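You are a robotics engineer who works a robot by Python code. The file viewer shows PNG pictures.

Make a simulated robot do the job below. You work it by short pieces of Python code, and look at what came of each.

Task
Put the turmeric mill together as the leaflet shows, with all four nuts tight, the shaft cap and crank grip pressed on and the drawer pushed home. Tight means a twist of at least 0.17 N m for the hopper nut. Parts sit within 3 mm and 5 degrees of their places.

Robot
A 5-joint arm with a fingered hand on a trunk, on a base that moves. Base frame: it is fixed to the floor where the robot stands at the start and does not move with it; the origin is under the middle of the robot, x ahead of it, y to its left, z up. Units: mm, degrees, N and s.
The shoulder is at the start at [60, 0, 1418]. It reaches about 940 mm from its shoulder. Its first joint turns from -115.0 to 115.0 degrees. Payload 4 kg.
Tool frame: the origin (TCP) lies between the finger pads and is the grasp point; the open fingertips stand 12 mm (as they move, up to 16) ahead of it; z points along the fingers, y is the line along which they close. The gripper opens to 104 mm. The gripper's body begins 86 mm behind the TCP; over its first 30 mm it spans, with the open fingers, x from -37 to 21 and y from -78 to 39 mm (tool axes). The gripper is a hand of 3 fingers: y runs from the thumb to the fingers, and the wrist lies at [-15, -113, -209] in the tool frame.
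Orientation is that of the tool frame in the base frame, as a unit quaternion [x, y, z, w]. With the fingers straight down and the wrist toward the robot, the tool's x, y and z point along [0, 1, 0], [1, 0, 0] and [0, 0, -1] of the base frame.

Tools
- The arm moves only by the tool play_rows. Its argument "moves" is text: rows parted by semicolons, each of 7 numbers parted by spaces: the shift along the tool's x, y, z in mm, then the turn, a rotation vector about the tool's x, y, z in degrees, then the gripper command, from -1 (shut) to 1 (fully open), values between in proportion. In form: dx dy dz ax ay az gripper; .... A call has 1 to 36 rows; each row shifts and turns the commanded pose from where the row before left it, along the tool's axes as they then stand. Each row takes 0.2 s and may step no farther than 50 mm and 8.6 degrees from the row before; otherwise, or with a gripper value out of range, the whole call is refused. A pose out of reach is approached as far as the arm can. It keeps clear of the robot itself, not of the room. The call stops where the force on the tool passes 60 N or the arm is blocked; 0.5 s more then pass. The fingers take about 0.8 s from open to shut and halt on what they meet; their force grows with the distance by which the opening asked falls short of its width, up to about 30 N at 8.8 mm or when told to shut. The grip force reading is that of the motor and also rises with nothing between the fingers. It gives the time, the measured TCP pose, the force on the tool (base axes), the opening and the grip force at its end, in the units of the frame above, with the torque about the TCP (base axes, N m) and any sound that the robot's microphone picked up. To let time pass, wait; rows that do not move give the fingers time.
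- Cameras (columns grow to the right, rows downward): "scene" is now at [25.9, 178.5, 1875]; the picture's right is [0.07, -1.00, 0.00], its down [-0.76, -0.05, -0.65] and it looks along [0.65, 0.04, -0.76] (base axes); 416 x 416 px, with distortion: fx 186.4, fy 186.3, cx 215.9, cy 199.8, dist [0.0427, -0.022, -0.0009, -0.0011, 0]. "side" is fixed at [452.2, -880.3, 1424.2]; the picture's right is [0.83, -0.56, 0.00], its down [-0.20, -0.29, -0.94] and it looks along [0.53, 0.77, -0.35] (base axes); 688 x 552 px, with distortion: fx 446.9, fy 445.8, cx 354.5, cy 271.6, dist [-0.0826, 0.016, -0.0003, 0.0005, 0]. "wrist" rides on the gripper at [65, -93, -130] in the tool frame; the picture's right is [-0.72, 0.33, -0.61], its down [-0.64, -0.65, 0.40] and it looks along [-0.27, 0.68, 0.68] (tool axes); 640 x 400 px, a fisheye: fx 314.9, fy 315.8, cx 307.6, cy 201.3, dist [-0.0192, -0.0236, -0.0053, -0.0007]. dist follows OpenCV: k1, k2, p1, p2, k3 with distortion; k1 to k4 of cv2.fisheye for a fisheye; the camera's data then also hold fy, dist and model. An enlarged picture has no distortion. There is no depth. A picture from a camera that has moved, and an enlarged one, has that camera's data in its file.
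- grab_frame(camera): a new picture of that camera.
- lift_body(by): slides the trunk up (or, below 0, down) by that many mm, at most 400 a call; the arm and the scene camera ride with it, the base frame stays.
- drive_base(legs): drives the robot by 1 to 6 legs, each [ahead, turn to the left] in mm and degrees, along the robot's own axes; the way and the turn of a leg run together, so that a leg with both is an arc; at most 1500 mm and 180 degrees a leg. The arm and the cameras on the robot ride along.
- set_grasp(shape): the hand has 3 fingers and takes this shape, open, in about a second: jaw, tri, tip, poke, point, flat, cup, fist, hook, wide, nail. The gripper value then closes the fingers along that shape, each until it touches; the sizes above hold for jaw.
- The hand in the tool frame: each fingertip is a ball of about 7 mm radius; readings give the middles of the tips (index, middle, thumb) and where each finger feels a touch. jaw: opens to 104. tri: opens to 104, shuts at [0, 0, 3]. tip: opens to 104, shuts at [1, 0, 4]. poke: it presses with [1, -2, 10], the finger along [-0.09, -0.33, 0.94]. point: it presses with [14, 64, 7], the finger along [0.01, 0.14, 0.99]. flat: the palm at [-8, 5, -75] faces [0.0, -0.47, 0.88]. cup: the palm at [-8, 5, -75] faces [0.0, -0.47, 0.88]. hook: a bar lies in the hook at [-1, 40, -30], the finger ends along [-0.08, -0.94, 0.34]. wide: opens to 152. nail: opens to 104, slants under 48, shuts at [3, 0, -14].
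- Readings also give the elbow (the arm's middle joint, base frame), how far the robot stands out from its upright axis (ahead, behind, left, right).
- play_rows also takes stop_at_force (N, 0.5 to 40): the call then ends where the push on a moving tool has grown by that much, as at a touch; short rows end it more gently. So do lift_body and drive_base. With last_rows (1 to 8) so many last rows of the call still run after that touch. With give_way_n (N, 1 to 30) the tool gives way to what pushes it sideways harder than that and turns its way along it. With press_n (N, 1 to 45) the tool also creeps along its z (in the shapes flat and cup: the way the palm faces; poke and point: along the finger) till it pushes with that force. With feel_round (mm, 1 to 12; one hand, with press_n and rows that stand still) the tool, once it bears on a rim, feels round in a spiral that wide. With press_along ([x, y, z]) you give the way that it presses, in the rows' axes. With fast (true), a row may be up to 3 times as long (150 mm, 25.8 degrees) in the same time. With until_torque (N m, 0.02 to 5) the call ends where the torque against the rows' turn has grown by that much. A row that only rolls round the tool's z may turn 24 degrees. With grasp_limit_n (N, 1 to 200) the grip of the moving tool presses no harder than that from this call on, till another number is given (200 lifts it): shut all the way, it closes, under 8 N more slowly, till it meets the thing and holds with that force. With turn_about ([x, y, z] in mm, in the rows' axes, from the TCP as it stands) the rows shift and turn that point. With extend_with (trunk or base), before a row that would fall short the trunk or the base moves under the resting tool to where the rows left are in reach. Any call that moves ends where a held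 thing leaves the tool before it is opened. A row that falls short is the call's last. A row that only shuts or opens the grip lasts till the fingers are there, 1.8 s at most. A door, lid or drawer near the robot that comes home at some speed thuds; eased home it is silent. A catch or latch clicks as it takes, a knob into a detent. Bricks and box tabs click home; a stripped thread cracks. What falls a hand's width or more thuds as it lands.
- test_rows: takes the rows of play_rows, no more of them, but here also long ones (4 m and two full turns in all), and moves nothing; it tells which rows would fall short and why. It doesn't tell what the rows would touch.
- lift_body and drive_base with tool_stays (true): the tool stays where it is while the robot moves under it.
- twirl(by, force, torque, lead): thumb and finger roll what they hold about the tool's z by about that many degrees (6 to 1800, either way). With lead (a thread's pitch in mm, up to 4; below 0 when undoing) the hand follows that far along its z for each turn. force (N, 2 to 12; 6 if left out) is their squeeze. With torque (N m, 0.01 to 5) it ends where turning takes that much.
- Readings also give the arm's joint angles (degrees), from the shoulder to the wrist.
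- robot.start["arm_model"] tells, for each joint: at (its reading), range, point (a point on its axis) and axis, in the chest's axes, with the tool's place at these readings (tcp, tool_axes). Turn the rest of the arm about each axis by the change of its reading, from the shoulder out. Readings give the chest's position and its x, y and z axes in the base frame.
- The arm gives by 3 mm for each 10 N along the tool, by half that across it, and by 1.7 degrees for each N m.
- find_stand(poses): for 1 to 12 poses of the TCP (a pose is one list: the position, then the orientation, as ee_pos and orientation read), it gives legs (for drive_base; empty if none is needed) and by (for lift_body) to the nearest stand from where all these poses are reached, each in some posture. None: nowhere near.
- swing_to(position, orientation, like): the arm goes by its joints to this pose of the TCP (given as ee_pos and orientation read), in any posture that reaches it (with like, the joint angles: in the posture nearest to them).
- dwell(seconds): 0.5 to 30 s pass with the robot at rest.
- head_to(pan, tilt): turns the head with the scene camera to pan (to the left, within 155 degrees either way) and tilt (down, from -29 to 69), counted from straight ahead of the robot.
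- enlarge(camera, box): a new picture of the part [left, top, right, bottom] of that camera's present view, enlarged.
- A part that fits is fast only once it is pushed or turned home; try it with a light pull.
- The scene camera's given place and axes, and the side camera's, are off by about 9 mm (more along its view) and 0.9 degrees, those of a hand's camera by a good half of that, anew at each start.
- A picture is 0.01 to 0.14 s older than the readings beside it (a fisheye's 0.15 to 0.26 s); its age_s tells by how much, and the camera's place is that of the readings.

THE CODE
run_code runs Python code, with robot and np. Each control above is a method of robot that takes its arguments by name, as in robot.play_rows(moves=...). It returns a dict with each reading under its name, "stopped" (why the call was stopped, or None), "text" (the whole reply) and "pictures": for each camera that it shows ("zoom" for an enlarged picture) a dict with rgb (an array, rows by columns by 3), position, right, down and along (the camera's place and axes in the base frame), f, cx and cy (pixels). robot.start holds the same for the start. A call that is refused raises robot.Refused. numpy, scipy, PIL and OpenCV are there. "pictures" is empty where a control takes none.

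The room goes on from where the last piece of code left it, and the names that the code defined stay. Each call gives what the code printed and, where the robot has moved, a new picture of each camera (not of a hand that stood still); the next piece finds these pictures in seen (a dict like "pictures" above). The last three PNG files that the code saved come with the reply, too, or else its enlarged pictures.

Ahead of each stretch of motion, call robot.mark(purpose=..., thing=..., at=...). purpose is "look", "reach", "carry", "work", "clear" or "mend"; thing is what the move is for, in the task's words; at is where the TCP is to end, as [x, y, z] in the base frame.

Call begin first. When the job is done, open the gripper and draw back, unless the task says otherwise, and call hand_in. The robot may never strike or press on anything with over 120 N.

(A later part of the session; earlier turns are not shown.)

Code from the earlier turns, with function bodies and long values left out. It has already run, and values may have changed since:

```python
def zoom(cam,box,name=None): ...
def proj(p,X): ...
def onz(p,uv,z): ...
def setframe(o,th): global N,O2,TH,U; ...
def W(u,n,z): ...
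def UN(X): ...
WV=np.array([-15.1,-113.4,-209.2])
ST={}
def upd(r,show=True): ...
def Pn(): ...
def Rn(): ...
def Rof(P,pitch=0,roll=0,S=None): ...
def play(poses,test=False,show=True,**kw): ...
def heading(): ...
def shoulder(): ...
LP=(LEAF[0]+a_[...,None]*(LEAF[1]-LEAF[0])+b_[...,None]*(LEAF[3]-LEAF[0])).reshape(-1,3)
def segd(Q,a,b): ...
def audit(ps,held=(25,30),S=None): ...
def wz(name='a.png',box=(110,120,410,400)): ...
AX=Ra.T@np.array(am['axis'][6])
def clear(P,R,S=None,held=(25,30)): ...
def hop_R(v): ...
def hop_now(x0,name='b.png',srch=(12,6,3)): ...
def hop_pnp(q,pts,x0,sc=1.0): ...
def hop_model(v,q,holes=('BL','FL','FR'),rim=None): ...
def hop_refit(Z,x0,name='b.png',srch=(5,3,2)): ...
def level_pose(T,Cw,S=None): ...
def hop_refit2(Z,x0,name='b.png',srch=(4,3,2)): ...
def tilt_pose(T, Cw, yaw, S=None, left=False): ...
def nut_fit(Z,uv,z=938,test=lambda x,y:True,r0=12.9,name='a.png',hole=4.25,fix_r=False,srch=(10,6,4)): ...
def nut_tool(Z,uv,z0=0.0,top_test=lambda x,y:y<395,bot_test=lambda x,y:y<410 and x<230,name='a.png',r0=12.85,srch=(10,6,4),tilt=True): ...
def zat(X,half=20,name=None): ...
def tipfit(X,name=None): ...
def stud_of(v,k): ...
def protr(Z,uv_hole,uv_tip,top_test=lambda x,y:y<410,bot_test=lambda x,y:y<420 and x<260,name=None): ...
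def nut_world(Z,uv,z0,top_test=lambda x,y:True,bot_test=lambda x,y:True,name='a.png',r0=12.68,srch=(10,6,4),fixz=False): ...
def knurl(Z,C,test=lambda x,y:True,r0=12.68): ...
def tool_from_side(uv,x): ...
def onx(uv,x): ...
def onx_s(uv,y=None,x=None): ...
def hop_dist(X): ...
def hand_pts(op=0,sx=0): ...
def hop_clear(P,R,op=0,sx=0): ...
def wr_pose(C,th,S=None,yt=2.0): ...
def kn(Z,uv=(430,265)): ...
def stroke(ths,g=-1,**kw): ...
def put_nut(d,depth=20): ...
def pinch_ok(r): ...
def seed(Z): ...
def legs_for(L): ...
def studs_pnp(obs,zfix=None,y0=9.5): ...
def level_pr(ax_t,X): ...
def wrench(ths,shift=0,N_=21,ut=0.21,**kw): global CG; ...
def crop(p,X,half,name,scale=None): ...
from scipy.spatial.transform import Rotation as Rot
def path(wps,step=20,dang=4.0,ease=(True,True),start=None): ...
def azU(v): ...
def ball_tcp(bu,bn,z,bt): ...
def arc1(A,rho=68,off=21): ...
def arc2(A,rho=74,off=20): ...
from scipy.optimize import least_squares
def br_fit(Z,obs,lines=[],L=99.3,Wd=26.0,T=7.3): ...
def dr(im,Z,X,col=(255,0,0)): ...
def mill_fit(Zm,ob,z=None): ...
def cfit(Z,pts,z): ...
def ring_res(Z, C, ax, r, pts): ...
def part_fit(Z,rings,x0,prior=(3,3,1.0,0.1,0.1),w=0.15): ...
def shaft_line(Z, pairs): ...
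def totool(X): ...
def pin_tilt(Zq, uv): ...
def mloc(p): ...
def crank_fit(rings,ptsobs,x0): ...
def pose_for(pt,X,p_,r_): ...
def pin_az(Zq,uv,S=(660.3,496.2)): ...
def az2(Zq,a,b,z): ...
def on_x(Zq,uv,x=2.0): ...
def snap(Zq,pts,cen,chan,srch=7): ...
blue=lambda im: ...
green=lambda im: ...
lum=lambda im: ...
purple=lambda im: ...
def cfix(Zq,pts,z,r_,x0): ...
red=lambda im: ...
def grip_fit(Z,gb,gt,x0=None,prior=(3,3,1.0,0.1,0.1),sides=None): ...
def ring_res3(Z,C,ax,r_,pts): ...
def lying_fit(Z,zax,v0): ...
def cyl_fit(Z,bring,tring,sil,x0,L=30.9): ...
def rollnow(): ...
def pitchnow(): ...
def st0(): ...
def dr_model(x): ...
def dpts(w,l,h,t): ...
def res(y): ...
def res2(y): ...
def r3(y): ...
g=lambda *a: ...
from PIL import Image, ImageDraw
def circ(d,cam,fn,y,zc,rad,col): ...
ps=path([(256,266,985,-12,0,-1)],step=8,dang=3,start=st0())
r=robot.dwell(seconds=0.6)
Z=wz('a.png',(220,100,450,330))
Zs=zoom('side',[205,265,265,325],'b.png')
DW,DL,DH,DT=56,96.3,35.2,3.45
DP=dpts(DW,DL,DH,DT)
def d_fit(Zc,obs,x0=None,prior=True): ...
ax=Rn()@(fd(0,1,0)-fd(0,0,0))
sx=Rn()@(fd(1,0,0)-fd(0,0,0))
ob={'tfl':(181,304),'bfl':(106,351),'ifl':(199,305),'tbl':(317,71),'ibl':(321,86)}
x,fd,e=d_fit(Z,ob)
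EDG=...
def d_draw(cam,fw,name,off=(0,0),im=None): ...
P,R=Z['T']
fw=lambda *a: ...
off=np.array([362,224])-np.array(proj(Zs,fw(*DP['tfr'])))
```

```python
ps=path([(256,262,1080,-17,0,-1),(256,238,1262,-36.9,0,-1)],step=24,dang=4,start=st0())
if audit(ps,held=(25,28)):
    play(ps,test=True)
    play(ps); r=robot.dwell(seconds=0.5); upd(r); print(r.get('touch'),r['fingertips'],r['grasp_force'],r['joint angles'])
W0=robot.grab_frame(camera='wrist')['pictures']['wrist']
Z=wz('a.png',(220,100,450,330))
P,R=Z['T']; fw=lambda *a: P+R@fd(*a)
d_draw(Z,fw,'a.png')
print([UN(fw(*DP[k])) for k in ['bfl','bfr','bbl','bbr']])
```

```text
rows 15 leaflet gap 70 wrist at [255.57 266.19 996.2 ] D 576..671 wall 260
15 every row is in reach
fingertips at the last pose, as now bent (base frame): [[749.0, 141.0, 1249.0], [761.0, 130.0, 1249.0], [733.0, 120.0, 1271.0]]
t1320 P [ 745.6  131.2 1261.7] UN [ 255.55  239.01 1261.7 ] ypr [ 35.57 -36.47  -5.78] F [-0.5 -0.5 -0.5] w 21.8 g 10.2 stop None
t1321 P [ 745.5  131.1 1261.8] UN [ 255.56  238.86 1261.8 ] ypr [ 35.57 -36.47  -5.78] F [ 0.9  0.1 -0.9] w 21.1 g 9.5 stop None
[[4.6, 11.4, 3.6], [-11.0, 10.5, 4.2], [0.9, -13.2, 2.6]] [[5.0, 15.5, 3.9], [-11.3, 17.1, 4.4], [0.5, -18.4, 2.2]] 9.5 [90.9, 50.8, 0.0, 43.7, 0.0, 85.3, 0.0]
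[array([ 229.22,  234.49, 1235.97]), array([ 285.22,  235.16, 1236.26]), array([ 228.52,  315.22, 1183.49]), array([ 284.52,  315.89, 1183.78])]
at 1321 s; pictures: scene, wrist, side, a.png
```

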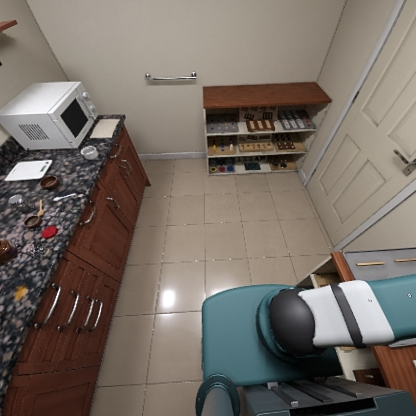

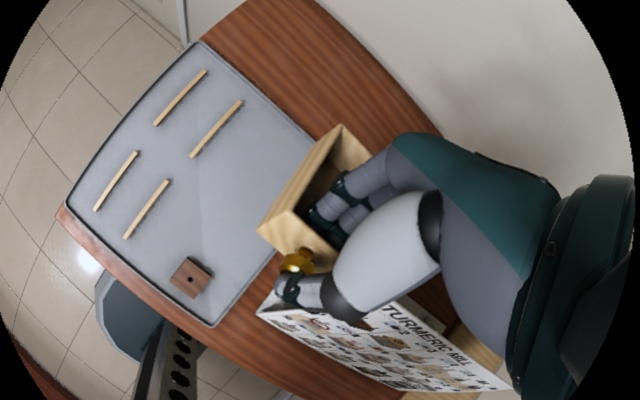

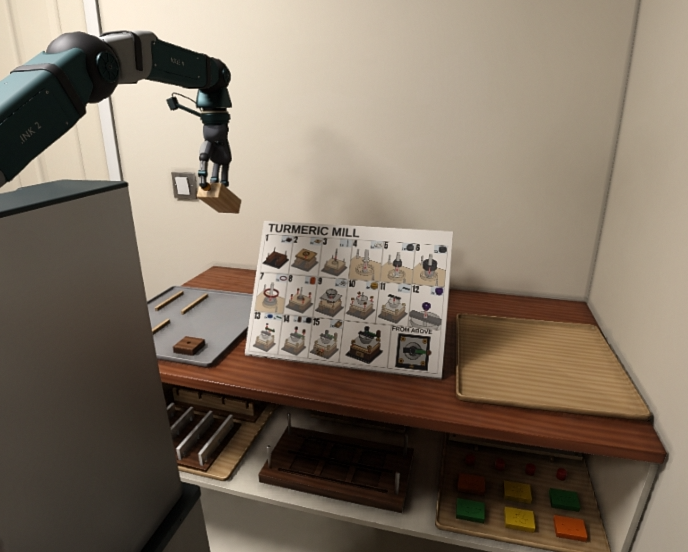

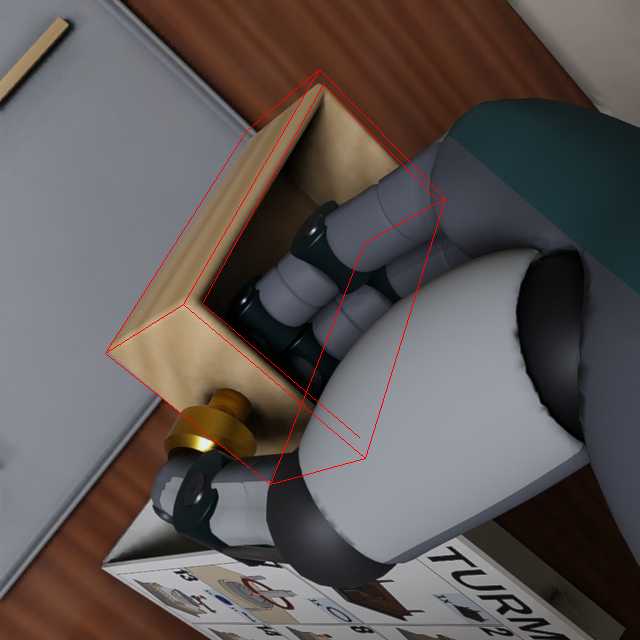

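```python
ob={'tfl':(181,306),'bfl':(104,354),'ifl':(198,308),'tbl':(321,83),'ibl':(325,97)}
x,fd,e=d_fit(Z,ob); print(x,e)
fw=lambda *a: P+R@fd(*a)
Zs=zoom('side',[185,165,245,225],'b.png')
off=np.array([0,0]); 
print(proj(Zs,fw(*DP['tfr'])))
d_draw(Z,fw,'a.png')
```

```text
[-1.57 10.8  24.28 -3.05 -0.24  1.76] [-0.38  0.54 -2.    2.35  1.24 -1.93  0.28 -0.39  0.74 -0.    3.35  1.42 -0.19]
[421.05 146.14]
at 1321 s; pictures: b.png, a.png
```

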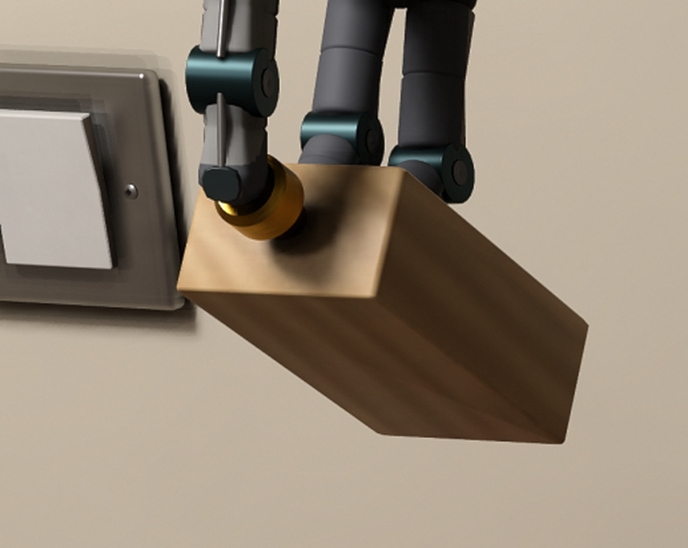

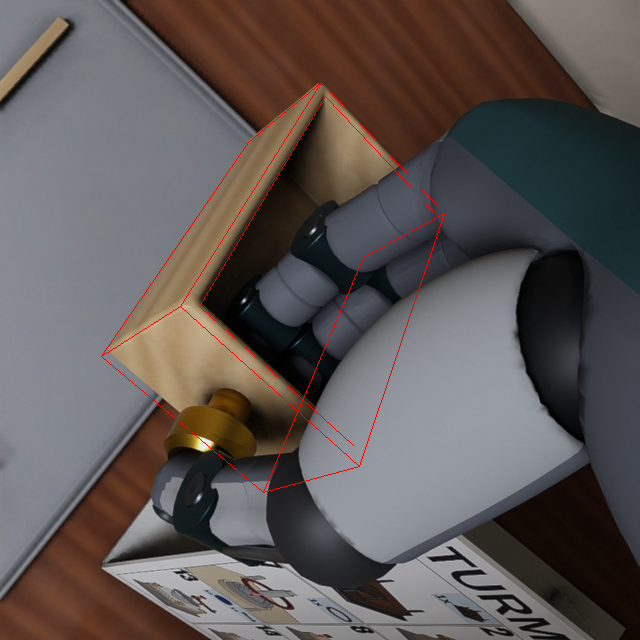

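```python
c=UN(np.r_[ST['chest position']]); print(c)
r=robot.drive_base(legs=[[-round(801-c[0]),0]]); upd(r); print(r.get('touch'),r['stopped'],r.get('heard'))
c=UN(np.r_[ST['chest position']]); print(c,heading(),UN(Pn()))
W0=robot.grab_frame(camera='wrist')['pictures']['wrist']
Z=wz('a.png',(220,100,450,330)); P,R=Z['T']; d_draw(Z,fw,'a.png')
```

```text
[ 333.23 -369.73 1302.1 ]
t1324 P [1059.7 -215.8 1261.4] UN [ 723.51  247.94 1261.4 ] ypr [ 69.69 -36.44  28.37] F [ 0.2 -0.7 -0.7] w 20.4 g 9.9 stop None
[[5.1, 12.5, 3.6], [-10.0, 12.0, 3.5], [0.1, -13.8, 2.3]] None None
[ 801.68 -359.62 1302.5 ] 132.23591936731805 [ 723.51  247.94 1261.4 ]
at 1324 s; pictures: scene, wrist, side, a.png
```

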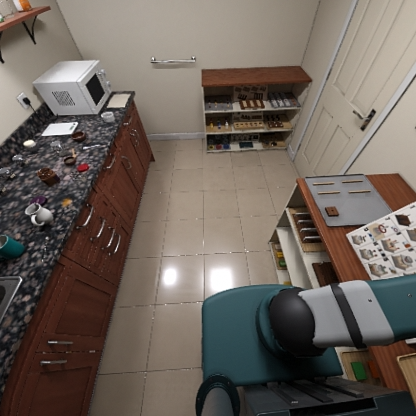

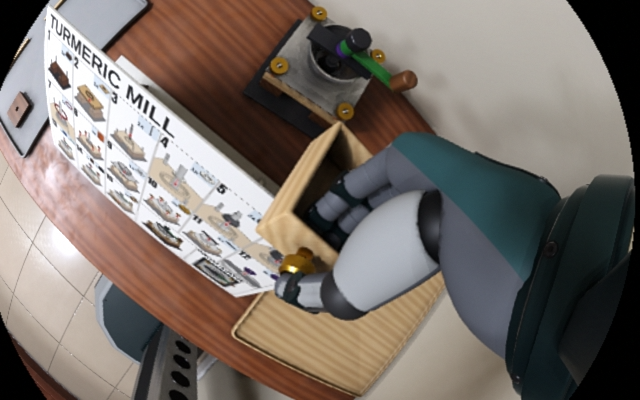

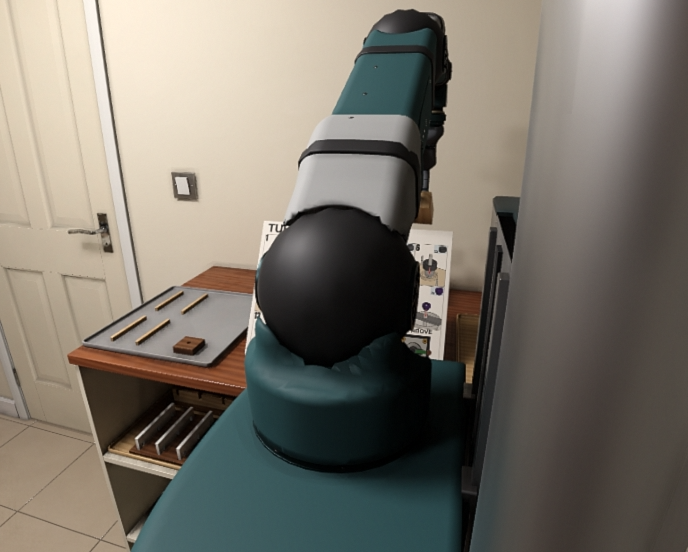

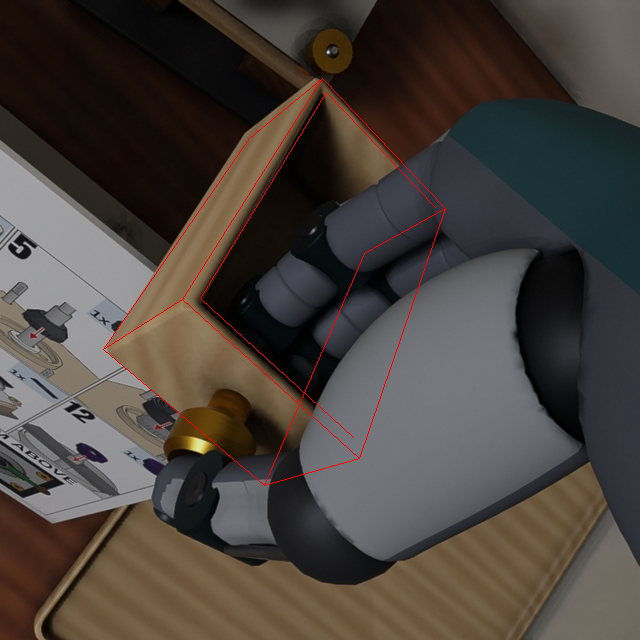

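```python
r=robot.drive_base(legs=[[0,-91],[62,0]], tool_stays=True); upd(r); print(r.get('touch'),r['stopped'],r.get('heard'),r.get('cut short'))
c=UN(np.r_[ST['chest position']]); print(c,heading(),UN(Pn()),UN(shoulder()),st0())
W0=robot.grab_frame(camera='wrist')['pictures']['wrist']
Z=wz('a.png',(220,100,450,330)); P,R=Z['T']; d_draw(Z,fw,'a.png')
Zm=wz('b.png',(230,0,400,170))
```

```text
t1338 P [1057.8 -216.6 1261.6] UN [ 722.86  245.99 1261.6 ] ypr [ 61.12 -36.45  19.96] F [ 0.8  0.6 -0.2] w 21.0 g 10.0 stop None
[[6.5, 12.5, 3.7], [-11.6, 11.4, 4.1], [0.3, -12.6, 2.3]] None None None
[ 799.11 -296.65 1301.6 ] 41.48128384506473 [ 722.86  245.99 1261.6 ] [ 798.67 -236.65 1301.61] [ 722.86  245.99 1261.6   -36.78    6.7    -1.  ]
at 1339 s; pictures: scene, wrist, side, a.png, b.png
```

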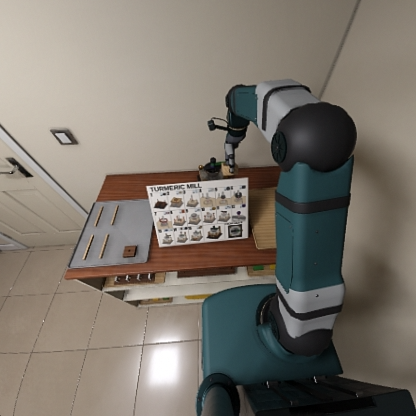

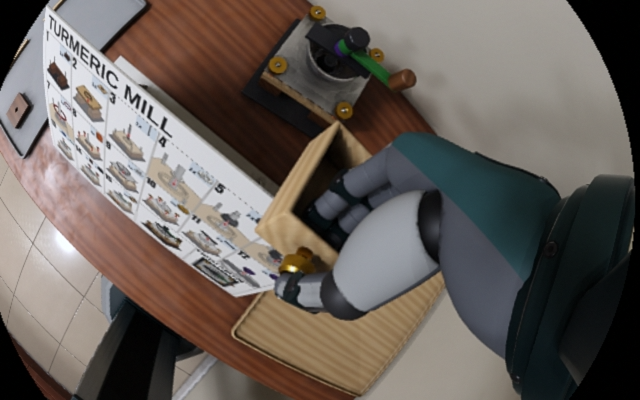

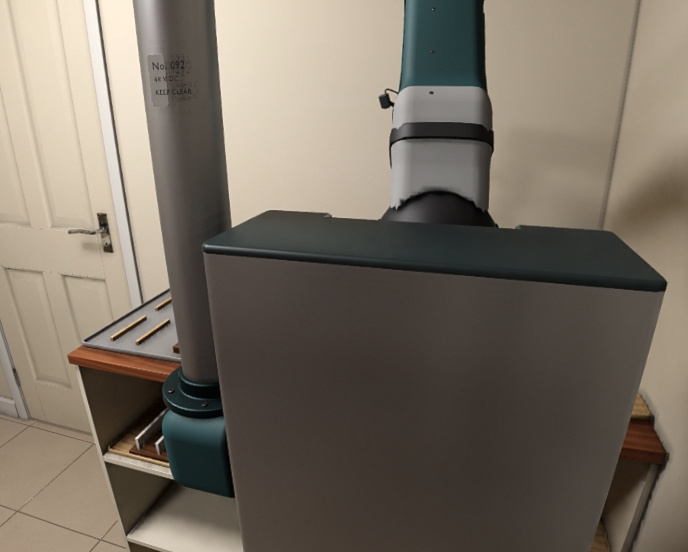

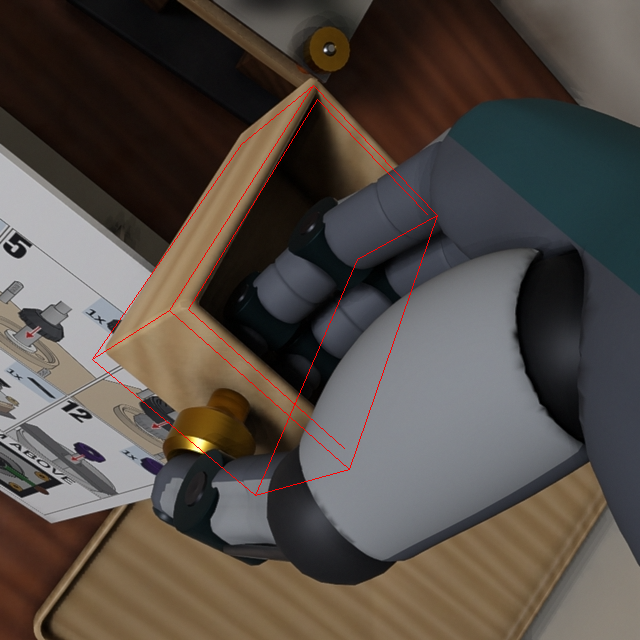

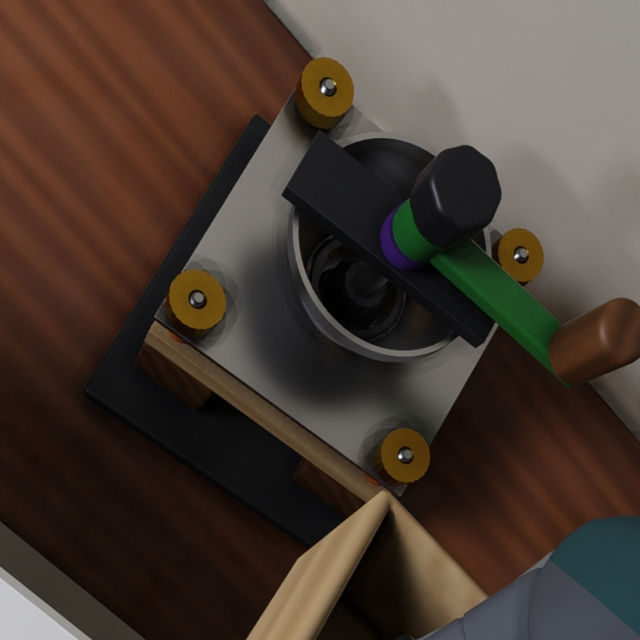

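```python
st=np.array([UN(onz(Zm,p,1022.6)) for p in [(328,86),(521,256),(405,455),(198,298)]]); print(st)
MC=st.mean(0); ex=(st[1]-st[0])+(st[2]-st[3]); ey=(st[0]-st[3])+(st[1]-st[2])
MY=(np.degrees(np.arctan2(ex[1],ex[0]))+np.degrees(np.arctan2(ey[1],ey[0]))-90)/2
print(MC,MY,np.hypot(*ex[:2])/2,np.hypot(*ey[:2])/2)
def mill(x,y,z,c=None,yaw=None):
    c=MC if c is None else c; a=np.radians(MY if yaw is None else yaw)
    return np.array([c[0]+x*np.cos(a)-y*np.sin(a),c[1]+x*np.sin(a)+y*np.cos(a),z])
def tomill(U,c=None,yaw=None):
    c=MC if c is None else c; a=np.radians(MY if yaw is None else yaw); d=U[:2]-c[:2]
    return np.array([d[0]*np.cos(a)+d[1]*np.sin(a),-d[0]*np.sin(a)+d[1]*np.cos(a),U[2]])
for p,z in [((86,392),929),((257,115),929),((200,408),929),((136,366),929),((292,482),929),((155,319),1007),((402,498),1007)]:
    print(p,tomill(UN(onz(Zm,p,z))))
# leaflet top edge in this picture
Zl=wz('a.png',(20,0,300,280))
for y,z in [(-175,1100),(-175,1000),(-160,985),(-150,980),(-140,965),(-130,952)]:
    X=W(*mill(0,y,z)); print(y,z,[(p,clear(X,Rof(X,p,0),None,(25,28))) for p in [-17,-20,-23,-26,-29,-32]], azU(Rof(X,-24,0)[:,1]))
```

```text
[[ 598.68  532.77 1022.6 ]
 [ 709.77  551.59 1022.6 ]
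 [ 728.85  441.57 1022.6 ]
 [ 618.28  422.67 1022.6 ]]
[ 663.89  487.15 1022.6 ] 9.812906891200065 112.42568603521292 111.74846440806736
(86, 392) [-80.31 -89.79 929.  ]
(257, 115) [-81.46  84.77 929.  ]
(200, 408) [-28.6  -61.92 929.  ]
(136, 366) [-66.59 -63.56 929.  ]
(292, 482) [ 33.02 -65.64 929.  ]
(155, 319) [ -66.82  -68.17 1007.  ]
(402, 498) [  69.58  -67.03 1007.  ]
-175 1100 [(-17, (8.8, 'thumb')), (-20, (11.9, 'thumb')), (-23, (14.9, 'thumb')), (-26, (17.6, 'thumb')), (-29, (18.2, 'thumb')), (-32, (18.2, 'thumb'))] 99.2352869718529
-175 1000 [(-17, (-28.6, 'wrist')), (-20, (-19.0, 'wrist')), (-23, (-12.9, 'cam')), (-26, (-8.7, 'cam')), (-29, (-1.0, 'cam')), (-32, (5.4, 'cam'))] 99.2352869718529
-160 985 [(-17, (-19.9, 'wrist')), (-20, (-9.3, 'wrist')), (-23, (1.5, 'wrist')), (-26, (11.9, 'cam')), (-29, (18.5, 'cam')), (-32, (25.9, 'cam'))] 99.25032740992262
-150 980 [(-17, (-12.4, 'wrist')), (-20, (-1.3, 'wrist')), (-23, (9.9, 'wrist')), (-26, (21.0, 'wrist')), (-29, (29.5, 'cam')), (-32, (36.8, 'cam'))] 99.25992660630241
-140 965 [(-17, (-8.2, 'wrist')), (-20, (3.9, 'wrist')), (-23, (15.9, 'wrist')), (-26, (21.6, 'fore')), (-29, (26.5, 'fore')), (-32, (31.4, 'fore'))] 99.26920369043164
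-130 952 [(-17, (-1.4, 'wrist')), (-20, (4.7, 'fore')), (-23, (9.7, 'fore')), (-26, (15.9, 'fore')), (-29, (21.3, 'fore')), (-32, (25.2, 'fore'))] 99.27817460944152
at 1339 s; pictures: a.png
```

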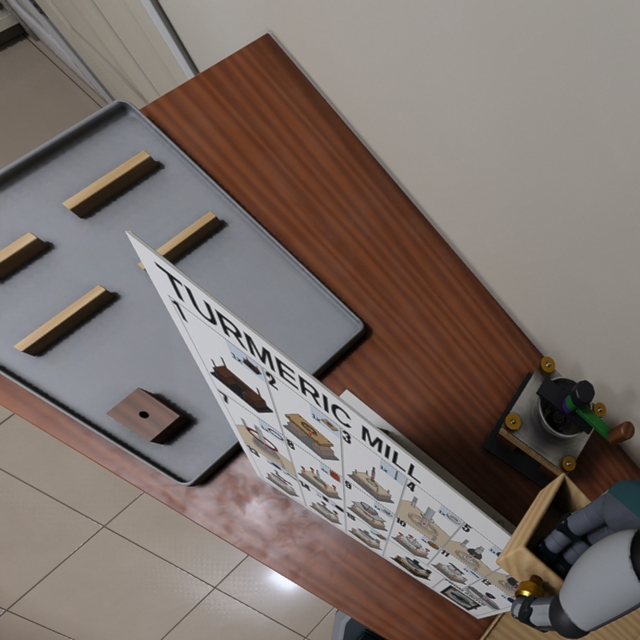

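```python
for p in [(129,230),(340,398),(430,468),(512,530)]:
    q=UN(onz(Zl,p,1183)); print(p,q,'old n',261+(q[0]-381)/421*14)
print(UN(onz(Zl,(268,31),921)), UN(onz(Zl,(530,350),921)))
print(LP.shape, UN(LP[np.argmax(LP[:,2])]), np.array([UN(p) for p in LP]).min(0), np.array([UN(p) for p in LP]).max(0))
Zl2=wz('a.png',(170,110,290,230))
Zs=zoom('scene',[185,140,265,220],'b.png')
```

```text
(129, 230) [ 393.77  259.72 1183.  ] old n 261.42459998641044
(340, 398) [ 530.92  265.28 1183.  ] old n 265.9854394435394
(430, 468) [ 610.87  269.64 1183.  ] old n 268.6442128680466
(512, 530) [ 700.28  275.88 1183.  ] old n 271.61724020911345
[ 18.7  609.34 921.  ] [542.03 594.29 921.  ]
(1500, 3) [ 381.2   260.69 1183.41] [381.2  110.14 922.3 ] [ 807.81  275.58 1183.41]
at 1339 s; pictures: a.png, b.png
```

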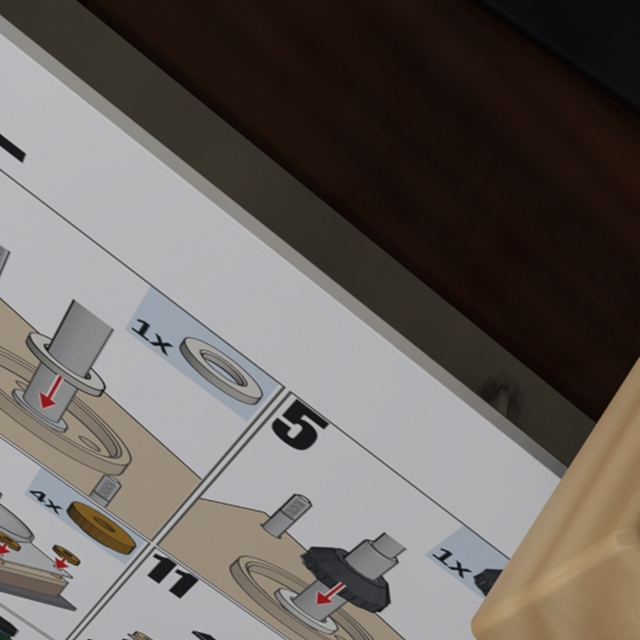

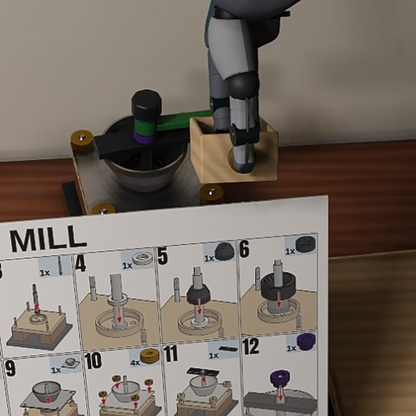

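```python
def drawer_pts(P,R,fd):
    G=[(x,y,z) for x in (-28.5,0,28.5) for y in np.linspace(0,98,8) for z in (0,36)]+[(0,-20,8),(0,-20,29)]
    return np.array([P+R@fd(*g) for g in G])
def dgap(ps,fd):
    from scipy.spatial import cKDTree
    T=cKDTree(LP); return min(T.query(drawer_pts(p[0],p[1],fd))[0].min() for p in ps)
print(UN(onz(Zl2,(503,395),923)))
tgt=mill(0,-172,1095,c=np.array([662.5,495]))
ps=path([(705,300,1256,-36,3,-1),(693,324,1205,-35,0.5,-1),(tgt[0],tgt[1],1095,-33,0,-1)],step=18,dang=4,start=st0())
print(dgap(ps,fd), tgt, np.array([UN(p) for p in drawer_pts(ps[-1][0],ps[-1][1],fd)]).min(0), np.array([UN(p) for p in drawer_pts(ps[-1][0],ps[-1][1],fd)]).max(0))
if audit(ps,held=(20,25)) and dgap(ps,fd)>15:
    play(ps); r=robot.dwell(seconds=0.5); upd(r); print(r.get('touch'),r['joint angles'])
    W0=robot.grab_frame(camera='wrist')['pictures']['wrist']
    Z=wz('a.png',(200,60,430,290))
    Zm=wz('b.png',(200,0,440,240))
```

```text
[719.76 299.21 923.  ]
30.38974097894083 [ 691.81  325.52 1095.  ] [ 652.07  308.39 1019.31] [ 722.26  427.53 1103.86]
rows 14 leaflet gap 1 thumb at [ 692.15  325.09 1157.11] D 563..615 wall 196
at 1339 s; pictures: none, as the robot has not moved
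```

```python
HW=[22.]
def clear(P,R,S=None,held=(25,30)):
    S=shoulder() if S is None else S; w=P+R@WV; a=R@AX; h=(w-S)[:2]/np.linalg.norm((w-S)[:2])
    az=np.arctan2(h[1],h[0]); r_=np.linalg.norm((w-S)[:2]); dz=w[2]-S[2]; D=np.hypot(r_,dz)
    if D>697: return -999,'reach'
    up=np.arctan2(dz,r_)+np.arccos((341.4**2+D*D-356.6**2)/(2*341.4*D))
    e=S+341.4*np.array([np.cos(up)*np.cos(az),np.cos(up)*np.sin(az),np.sin(up)])
    T=lambda v:P+R@np.array(v,float)
    caps={'wrist':(w,T(WV+AX*55),44),'fore':(w+(e-w)*.15,e,40),'cuff':(T(WV+AX*86),T(WV+AX*87),36),'body':(T(WV+AX*105),T([-7,22,-90]),26),'cam':(T([70,-103,-138]),T([20,-80,-150]),18),'thumb':(T([0,-40,-80]),T([0,-(HW[0]/2+11),0]),14),'fing':(T([-2,45,-70]),T([-2,HW[0]/2+11,-8]),22)}
    d={k:segd(LP,a,b)-r for k,(a,b,r) in caps.items()}
    k=min(d,key=d.get); return round(float(d[k]),1),k
def audit2(ps):
    cl=[clear(p[0],p[1]) for p in ps]; i=int(np.argmin([c[0] for c in cl])); print('rows',len(ps),'gap',cl[i],UN(ps[i][0])); return cl[i][0]>5
if audit2(ps) and dgap(ps,fd)>15:
    play(ps); r=robot.dwell(seconds=0.5); upd(r); print(r.get('touch'),r['joint angles'])
    W0=robot.grab_frame(camera='wrist')['pictures']['wrist']
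    Z=wz('a.png',(200,60,430,290))
    Zm=wz('b.png',(200,0,440,240))
```

```text
rows 14 gap (21.3, 'thumb') [ 692.4   324.78 1174.85]
t1342 P [1098.2 -138.6 1094.3] UN [ 690.58  327.68 1094.3 ] ypr [ 50.98 -32.97   0.74] F [ 0.5 -0.4 -0.9] w 21.0 g 10.3 stop None
t1342 P [1098.2 -138.7 1094.7] UN [ 690.66  327.62 1094.7 ] ypr [ 50.08 -32.94  -0.3 ] F [0.  0.1 0. ] w 21.0 g 9.9 stop None
[[6.5, 12.3, 3.8], [-11.4, 9.8, 4.2], [0.4, -13.2, 2.3]] [-8.9, 48.3, 0.0, 75.8, 0.0, 51.8, 0.1]
at 1342 s; pictures: scene, wrist, side, a.png, b.png
```

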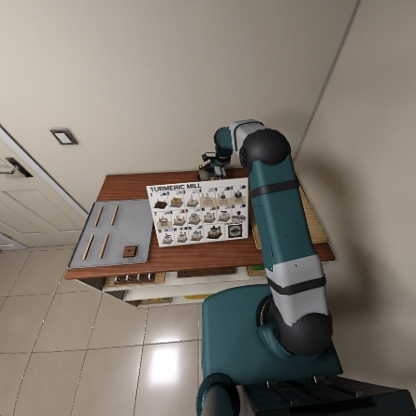

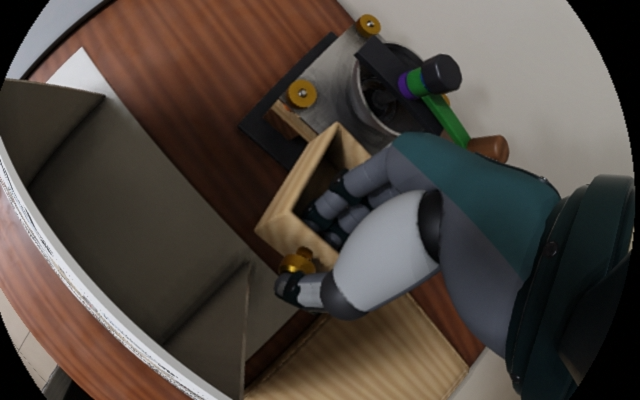

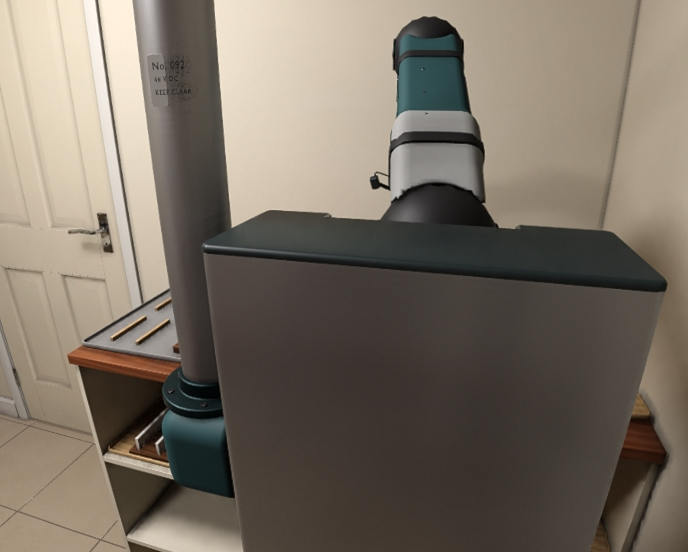

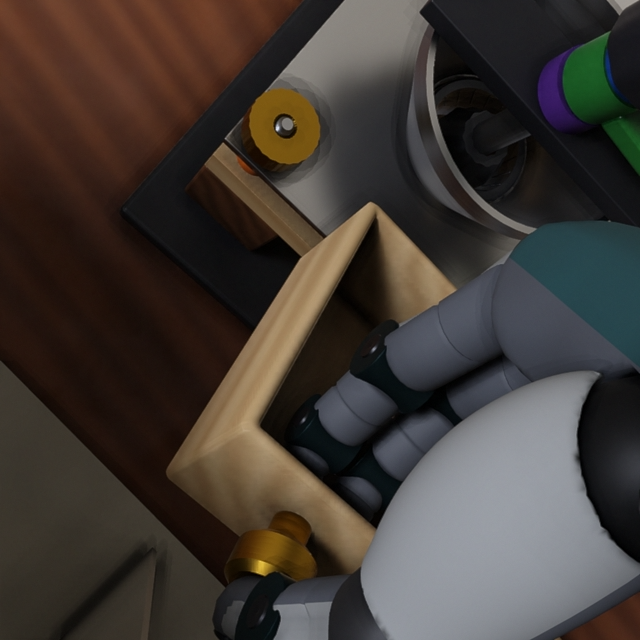

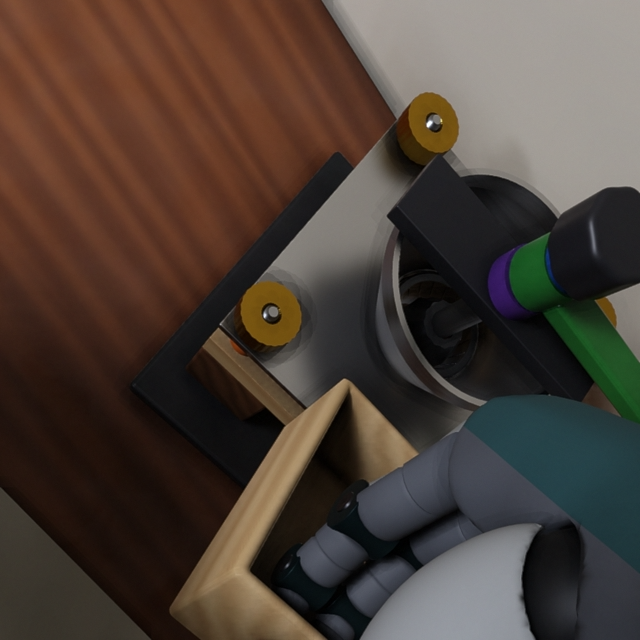

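```python
def bright(cam,name,gam=0.5):
    a=(np.clip(cam['rgb']/255.,0,1)**gam*255).astype(np.uint8); im=Image.fromarray(a); 
    if name: im.save(name)
    return im
Zc=wz('a.png',(232,72,340,180)); bright(Zc,'a.png',0.55)
a=UN(onz(Zm,(433,122),1022.6)); b=UN(onz(Zm,(272,312),1022.6)); print(a,b,np.linalg.norm(a-b),np.degrees(np.arctan2(*(a-b)[[1,0]])))
print(UN(np.array(Zm['position'])),UN(np.array(Zc['position'])),UN(np.array(Z['position'])), UN(np.array(W0['position'])))
```

```text
[ 598.38  530.66 1022.6 ] [ 617.52  423.87 1022.6 ] 108.48563739847525 100.15999478723656
[ 629.19  309.42 1254.  ] [ 629.19  309.42 1254.  ] [ 629.19  309.42 1254.  ] [ 629.19  309.42 1254.  ]
at 1342 s; pictures: a.png
```

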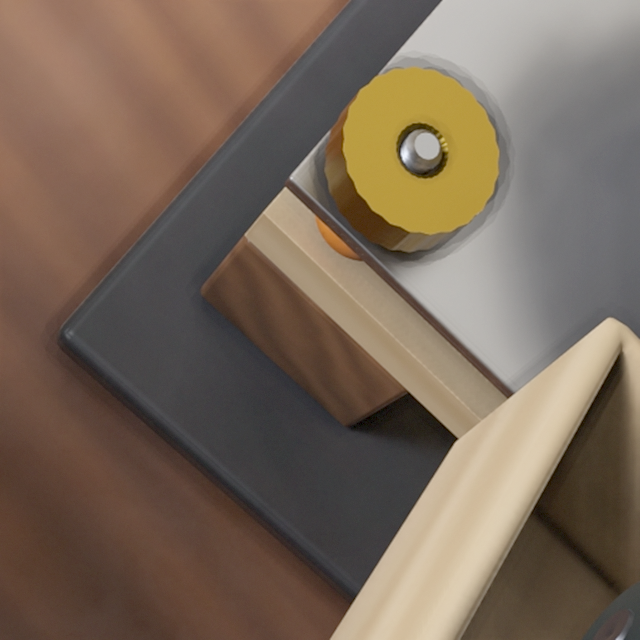

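```python
MY=9.9
fl=b.copy(); a_=np.radians(MY); MC=np.r_[fl[:2]+55.3*np.array([np.cos(a_)-np.sin(a_),np.sin(a_)+np.cos(a_)]),1022.6]; print(MC)
def on_y(cam,uv,y0):
    A=tomill(UN(onz(cam,uv,900))); Bq=tomill(UN(onz(cam,uv,1000))); t=(y0-A[1])/(Bq[1]-A[1]); return A+t*(Bq-A)
for nm,p in [('foot top',(68,335)),('blk bot',(200,293)),('slot bot',(349,428))]:
    print(nm,tomill(UN(onz(Zc,p,929))))
y0=tomill(UN(onz(Zc,(200,293),929)))[1]
for nm,p in [('blk top',(245,237)),('deck top',(263,214)),('plate bot',(286,186)),('plate top',(290,178)),('slot top',(408,392)),('deck bot r',(456,438))]:
    print(nm,on_y(Zc,p,y0), on_y(Zc,p,-66))
# drawer in the same picture
ob={'tfl':(241,425),'bfl':(165,474),'ifl':(258,425),'tbl':(371,201),'ibl':(376,215),'bbl':(299,260)}
x,fd,e=d_fit(Z,ob); print(x,e)
P,R=Z['T']; fw=lambda *a: P+R@fd(*a)
for k in ['tfl','bfl','tbl','bbl','tbr','bbr']: print(k,tomill(UN(fw(*DP[k]))))
print('TCP',tomill(UN(P)))
Ze=wz('b.png',(40,240,200,400))
```

```text
[ 662.49  487.86 1022.6 ]
foot top [-79.08 -87.45 929.  ]
blk bot [-66.08 -63.72 929.  ]
slot bot [-27.54 -63.38 929.  ]
blk top [-66.24 -63.72 968.31] [-66.18 -66.   974.44]
deck top [-66.36 -63.72 981.84] [-66.3  -66.   987.68]
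plate bot [-66.36 -63.72 997.09] [ -66.3  -66.  1002.6]
plate top [ -66.65  -63.72 1000.46] [ -66.59  -66.   1005.9 ]
slot top [-27.86 -63.72 967.74] [-28.63 -66.   973.88]
deck bot r [-15.94 -63.72 967.43] [-16.96 -66.   973.57]
[-2.94 11.49 25.28 -2.15 -0.03  0.25] [ 0.14 -0.22 -3.04  2.48  1.32 -1.07  0.52 -0.84  0.32 -0.64  0.51  0.96  4.31  1.76 -1.17]
tfl [ -24.73 -148.43 1097.38]
bfl [ -24.88 -166.47 1067.15]
tbl [ -23.45  -65.74 1048.04]
bbl [ -23.6   -83.77 1017.81]
tbr [  32.54  -66.5  1048.22]
bbr [  32.39  -84.54 1017.99]
TCP [   0.2 -162.7 1094.7]
at 1342 s; pictures: b.png
```

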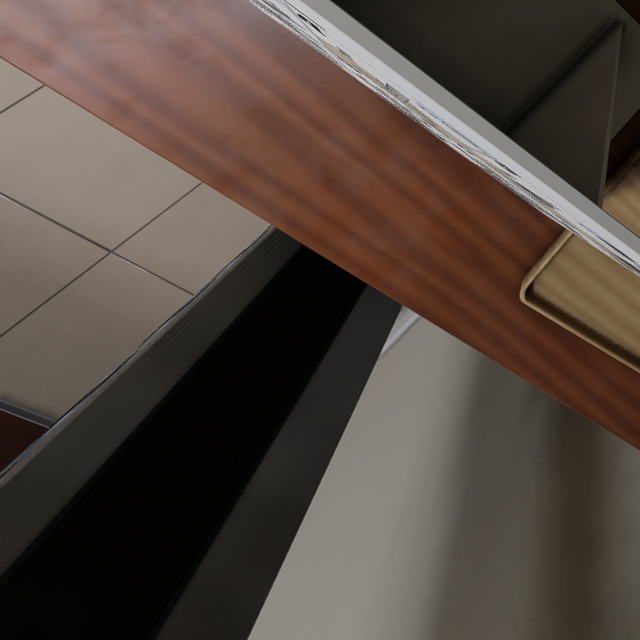

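```python
def plane(cam,p,q):
    C=np.array(cam['position']); a=onz(cam,p,1000)-C; b=onz(cam,q,1000)-C; n=np.cross(a,b); n/=np.linalg.norm(n); return n,n@C
for nm,A,Bq in [('back',((331,0),(640,237)),((0,8),(567,466))),('front',((303,0),(640,254)),((0,28),(560,478)))]:
    n1,d1=plane(Ze,*A); n2,d2=plane(Zl2,*Bq)
    for u in [600,650,700]:
        M=np.array([n1,n2,U if len(U)==3 else np.r_[U,0]]); u0=W(u,0,0)@M[2]
        print(nm,UN(np.linalg.solve(M,[d1,d2,u0])))
# rib
print(UN(onz(Z,(153,548),923)))
Zr=wz('a.png',(150,230,320,400)); bright(Zr,'a.png',0.55)
print(robot.start['arm_model'].keys())
```

```text
back [ 600.    269.76 1171.59]
back [ 650.   271.5 1170.9]
back [ 700.    273.23 1170.22]
front [ 600.    267.36 1172.51]
front [ 650.    269.06 1172.1 ]
front [ 700.    270.77 1171.69]
[716.21 304.45 923.  ]
dict_keys(['at', 'range', 'point', 'axis', 'slides', 'tcp', 'tool_axes'])
at 1342 s; pictures: a.png
```

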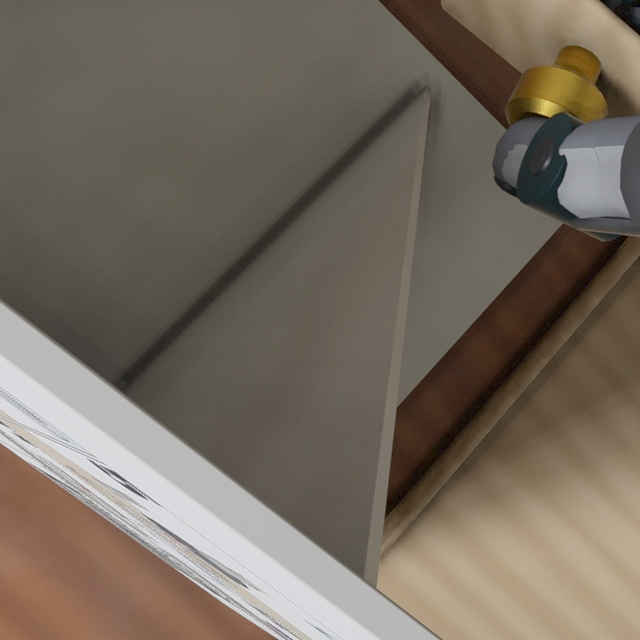

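```python
def on_tx(cam,uv,x0):
    P,R=cam['T']; A=R.T@(onz(cam,uv,900)-P); Bq=R.T@(onz(cam,uv,1000)-P); t=(x0-A[0])/(Bq[0]-A[0]); return A+t*(Bq-A)
for nm,p in [('DIP',(303,417)),('PIP',(368,350))]:
    print(nm,[on_tx(Z,p,x0).round(1) for x0 in (14,16,18)])
for nm,p in [('back1',(398,325)),('back2',(450,294)),('back3',(503,263)),('cover',(545,224)),('cover2',(600,221))]:
    print(nm,[on_tx(Z,p,x0).round(1) for x0 in (8,12,16)])
print(ST['fingertips'])
# side camera picture from the lift (t=1321) is gone; use scene camera now
Zs=zoom('scene',[195,145,245,195],'a.png')
```

```text
DIP [array([ 14. ,  21.9, -12.2]), array([ 16. ,  17.2, -16.9]), array([ 18. ,  12.6, -21.6])]
PIP [array([ 14. ,  34.1, -29. ]), array([ 16.,  29., -33.]), array([ 18. ,  23.8, -37.1])]
back1 [array([  8. ,  52.3, -26.4]), array([ 12. ,  41.8, -33.9]), array([ 16. ,  31.3, -41.3])]
back2 [array([  8. ,  50.3, -43.7]), array([ 12. ,  39.9, -49.8]), array([ 16. ,  29.6, -56. ])]
back3 [array([  8. ,  48.2, -58.9]), array([ 12.,  38., -64.]), array([ 16. ,  27.8, -69.1])]
cover [array([  8. ,  53.4, -68.8]), array([ 12. ,  42.8, -73.1]), array([ 16. ,  32.3, -77.5])]
cover2 [array([  8. ,  39.1, -82.4]), array([ 12. ,  29.6, -85.8]), array([ 16. ,  20. , -89.2])]
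[[5.9, 16.0, 2.9], [-11.3, 17.1, 4.4], [-0.1, -18.1, 3.3]]
at 1342 s; pictures: a.png
```

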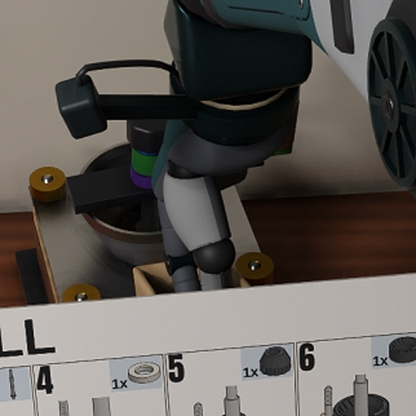

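```python
S0=shoulder()
def best_pitch(y,z,S,gap=7):
    X=W(*mill(-3.5,y,z))
    for p in np.arange(-14,-45,-0.5):
        c=clear(X,Rof(X,p,0,S),S)
        if c[0]>=gap: return p,c
for dz in [0,60,120]:
    S=S0+np.array([0,0,dz])
    print(dz,[(y,z,best_pitch(y,z,S)) for y,z in [(-169,1040),(-169,1015),(-160,1000),(-153,992),(-155,975),(-150,965),(-143,958),(-139,954)]])
```

```text
0 [(-169, 1040, (np.float64(-24.5), (7.4, 'cam'))), (-169, 1015, (np.float64(-32.0), (8.0, 'cam'))), (-160, 1000, (np.float64(-27.5), (7.2, 'cam'))), (-153, 992, (np.float64(-23.0), (7.1, 'cam'))), (-155, 975, (np.float64(-24.0), (8.1, 'wrist'))), (-150, 965, (np.float64(-23.5), (8.7, 'wrist'))), (-143, 958, (np.float64(-22.0), (7.7, 'wrist'))), (-139, 954, (np.float64(-22.0), (7.1, 'fore')))]
60 [(-169, 1040, (np.float64(-24.5), (7.4, 'cam'))), (-169, 1015, (np.float64(-32.0), (8.0, 'cam'))), (-160, 1000, (np.float64(-27.5), (7.2, 'cam'))), (-153, 992, (np.float64(-23.0), (7.1, 'cam'))), (-155, 975, (np.float64(-24.0), (8.1, 'wrist'))), (-150, 965, (np.float64(-23.5), (8.7, 'wrist'))), (-143, 958, (np.float64(-22.0), (7.7, 'wrist'))), (-139, 954, (np.float64(-21.5), (8.9, 'wrist')))]
120 [(-169, 1040, (np.float64(-24.5), (7.4, 'cam'))), (-169, 1015, (np.float64(-32.0), (8.0, 'cam'))), (-160, 1000, (np.float64(-27.5), (7.2, 'cam'))), (-153, 992, (np.float64(-23.0), (7.1, 'cam'))), (-155, 975, (np.float64(-24.0), (8.1, 'wrist'))), (-150, 965, (np.float64(-23.5), (8.7, 'wrist'))), (-143, 958, (np.float64(-22.0), (7.7, 'wrist'))), (-139, 954, (np.float64(-21.5), (8.9, 'wrist')))]
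at 1342 s; pictures: none, as the robot has not moved
```

```python
def mw(x,y,z,p,r=0,g=-1): 
    m=mill(x,y,z); return (m[0],m[1],m[2],p,r,g)
ps=path([mw(-2,-169.5,1070,-34),mw(-2.5,-170,1018,-34.5)],step=7,dang=2,start=st0())
for p in ps[::2]:
    q=np.array([tomill(UN(p[0]+p[1]@fd(*DP[k]))) for k in ['tbl','bbl']]); print(tomill(UN(p[0])).round(1),q.round(1).tolist())
if audit2(ps):
    r=play(ps,stop_at_force=2.5); r=robot.dwell(seconds=0.5); upd(r); print(r.get('touch'),r.get('mean force'))
    W0=robot.grab_frame(camera='wrist')['pictures']['wrist']
    Z=wz('a.png',(200,60,430,290))
    Zc=wz('b.png',(235,60,375,200)); bright(Zc,'b.png',0.55)
```

```text
[  -0.2 -163.8 1091.7] [[-23.8, -67.0, 1044.8], [-23.9, -85.1, 1014.6]]
[  -1.5 -168.  1079.6] [[-25.4, -71.7, 1031.7], [-25.5, -90.1, 1001.7]]
[  -2.1 -169.6 1066.8] [[-26.1, -73.6, 1018.3], [-26.2, -92.2, 988.5]]
[  -2.3 -169.8 1053.8] [[-26.4, -74.0, 1005.0], [-26.5, -92.7, 975.2]]
[  -2.4 -169.9 1040.8] [[-26.5, -74.3, 991.8], [-26.6, -93.0, 962.0]]
[  -2.5 -170.  1027.8] [[-26.6, -74.4, 978.6], [-26.7, -93.2, 948.8]]
[  -2.5 -170.  1018. ] [[-26.7, -74.4, 968.8], [-26.7, -93.3, 939.1]]
rows 13 gap (15.2, 'cam') [ 689.25  319.96 1018.  ]
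t1346 P [1091.3 -144.9 1017.7] UN [ 690.8   318.34 1017.7 ] ypr [ 50.41 -34.17  -0.22] F [-0.1  0.4 -0.1] w 21.0 g 9.7 stop None
t1346 P [1091.1 -145.  1017.8] UN [ 690.75  318.12 1017.8 ] ypr [ 51.17 -34.71   0.63] F [-0.4 -0.2  0.2] w 21.0 g 10.6 stop None
[[5.8, 12.0, 3.9], [-11.2, 10.6, 3.9], [0.2, -13.7, 2.3]] [0.15, -0.06, -0.52]
at 1346 s; pictures: scene, wrist, side, a.png, b.png
```

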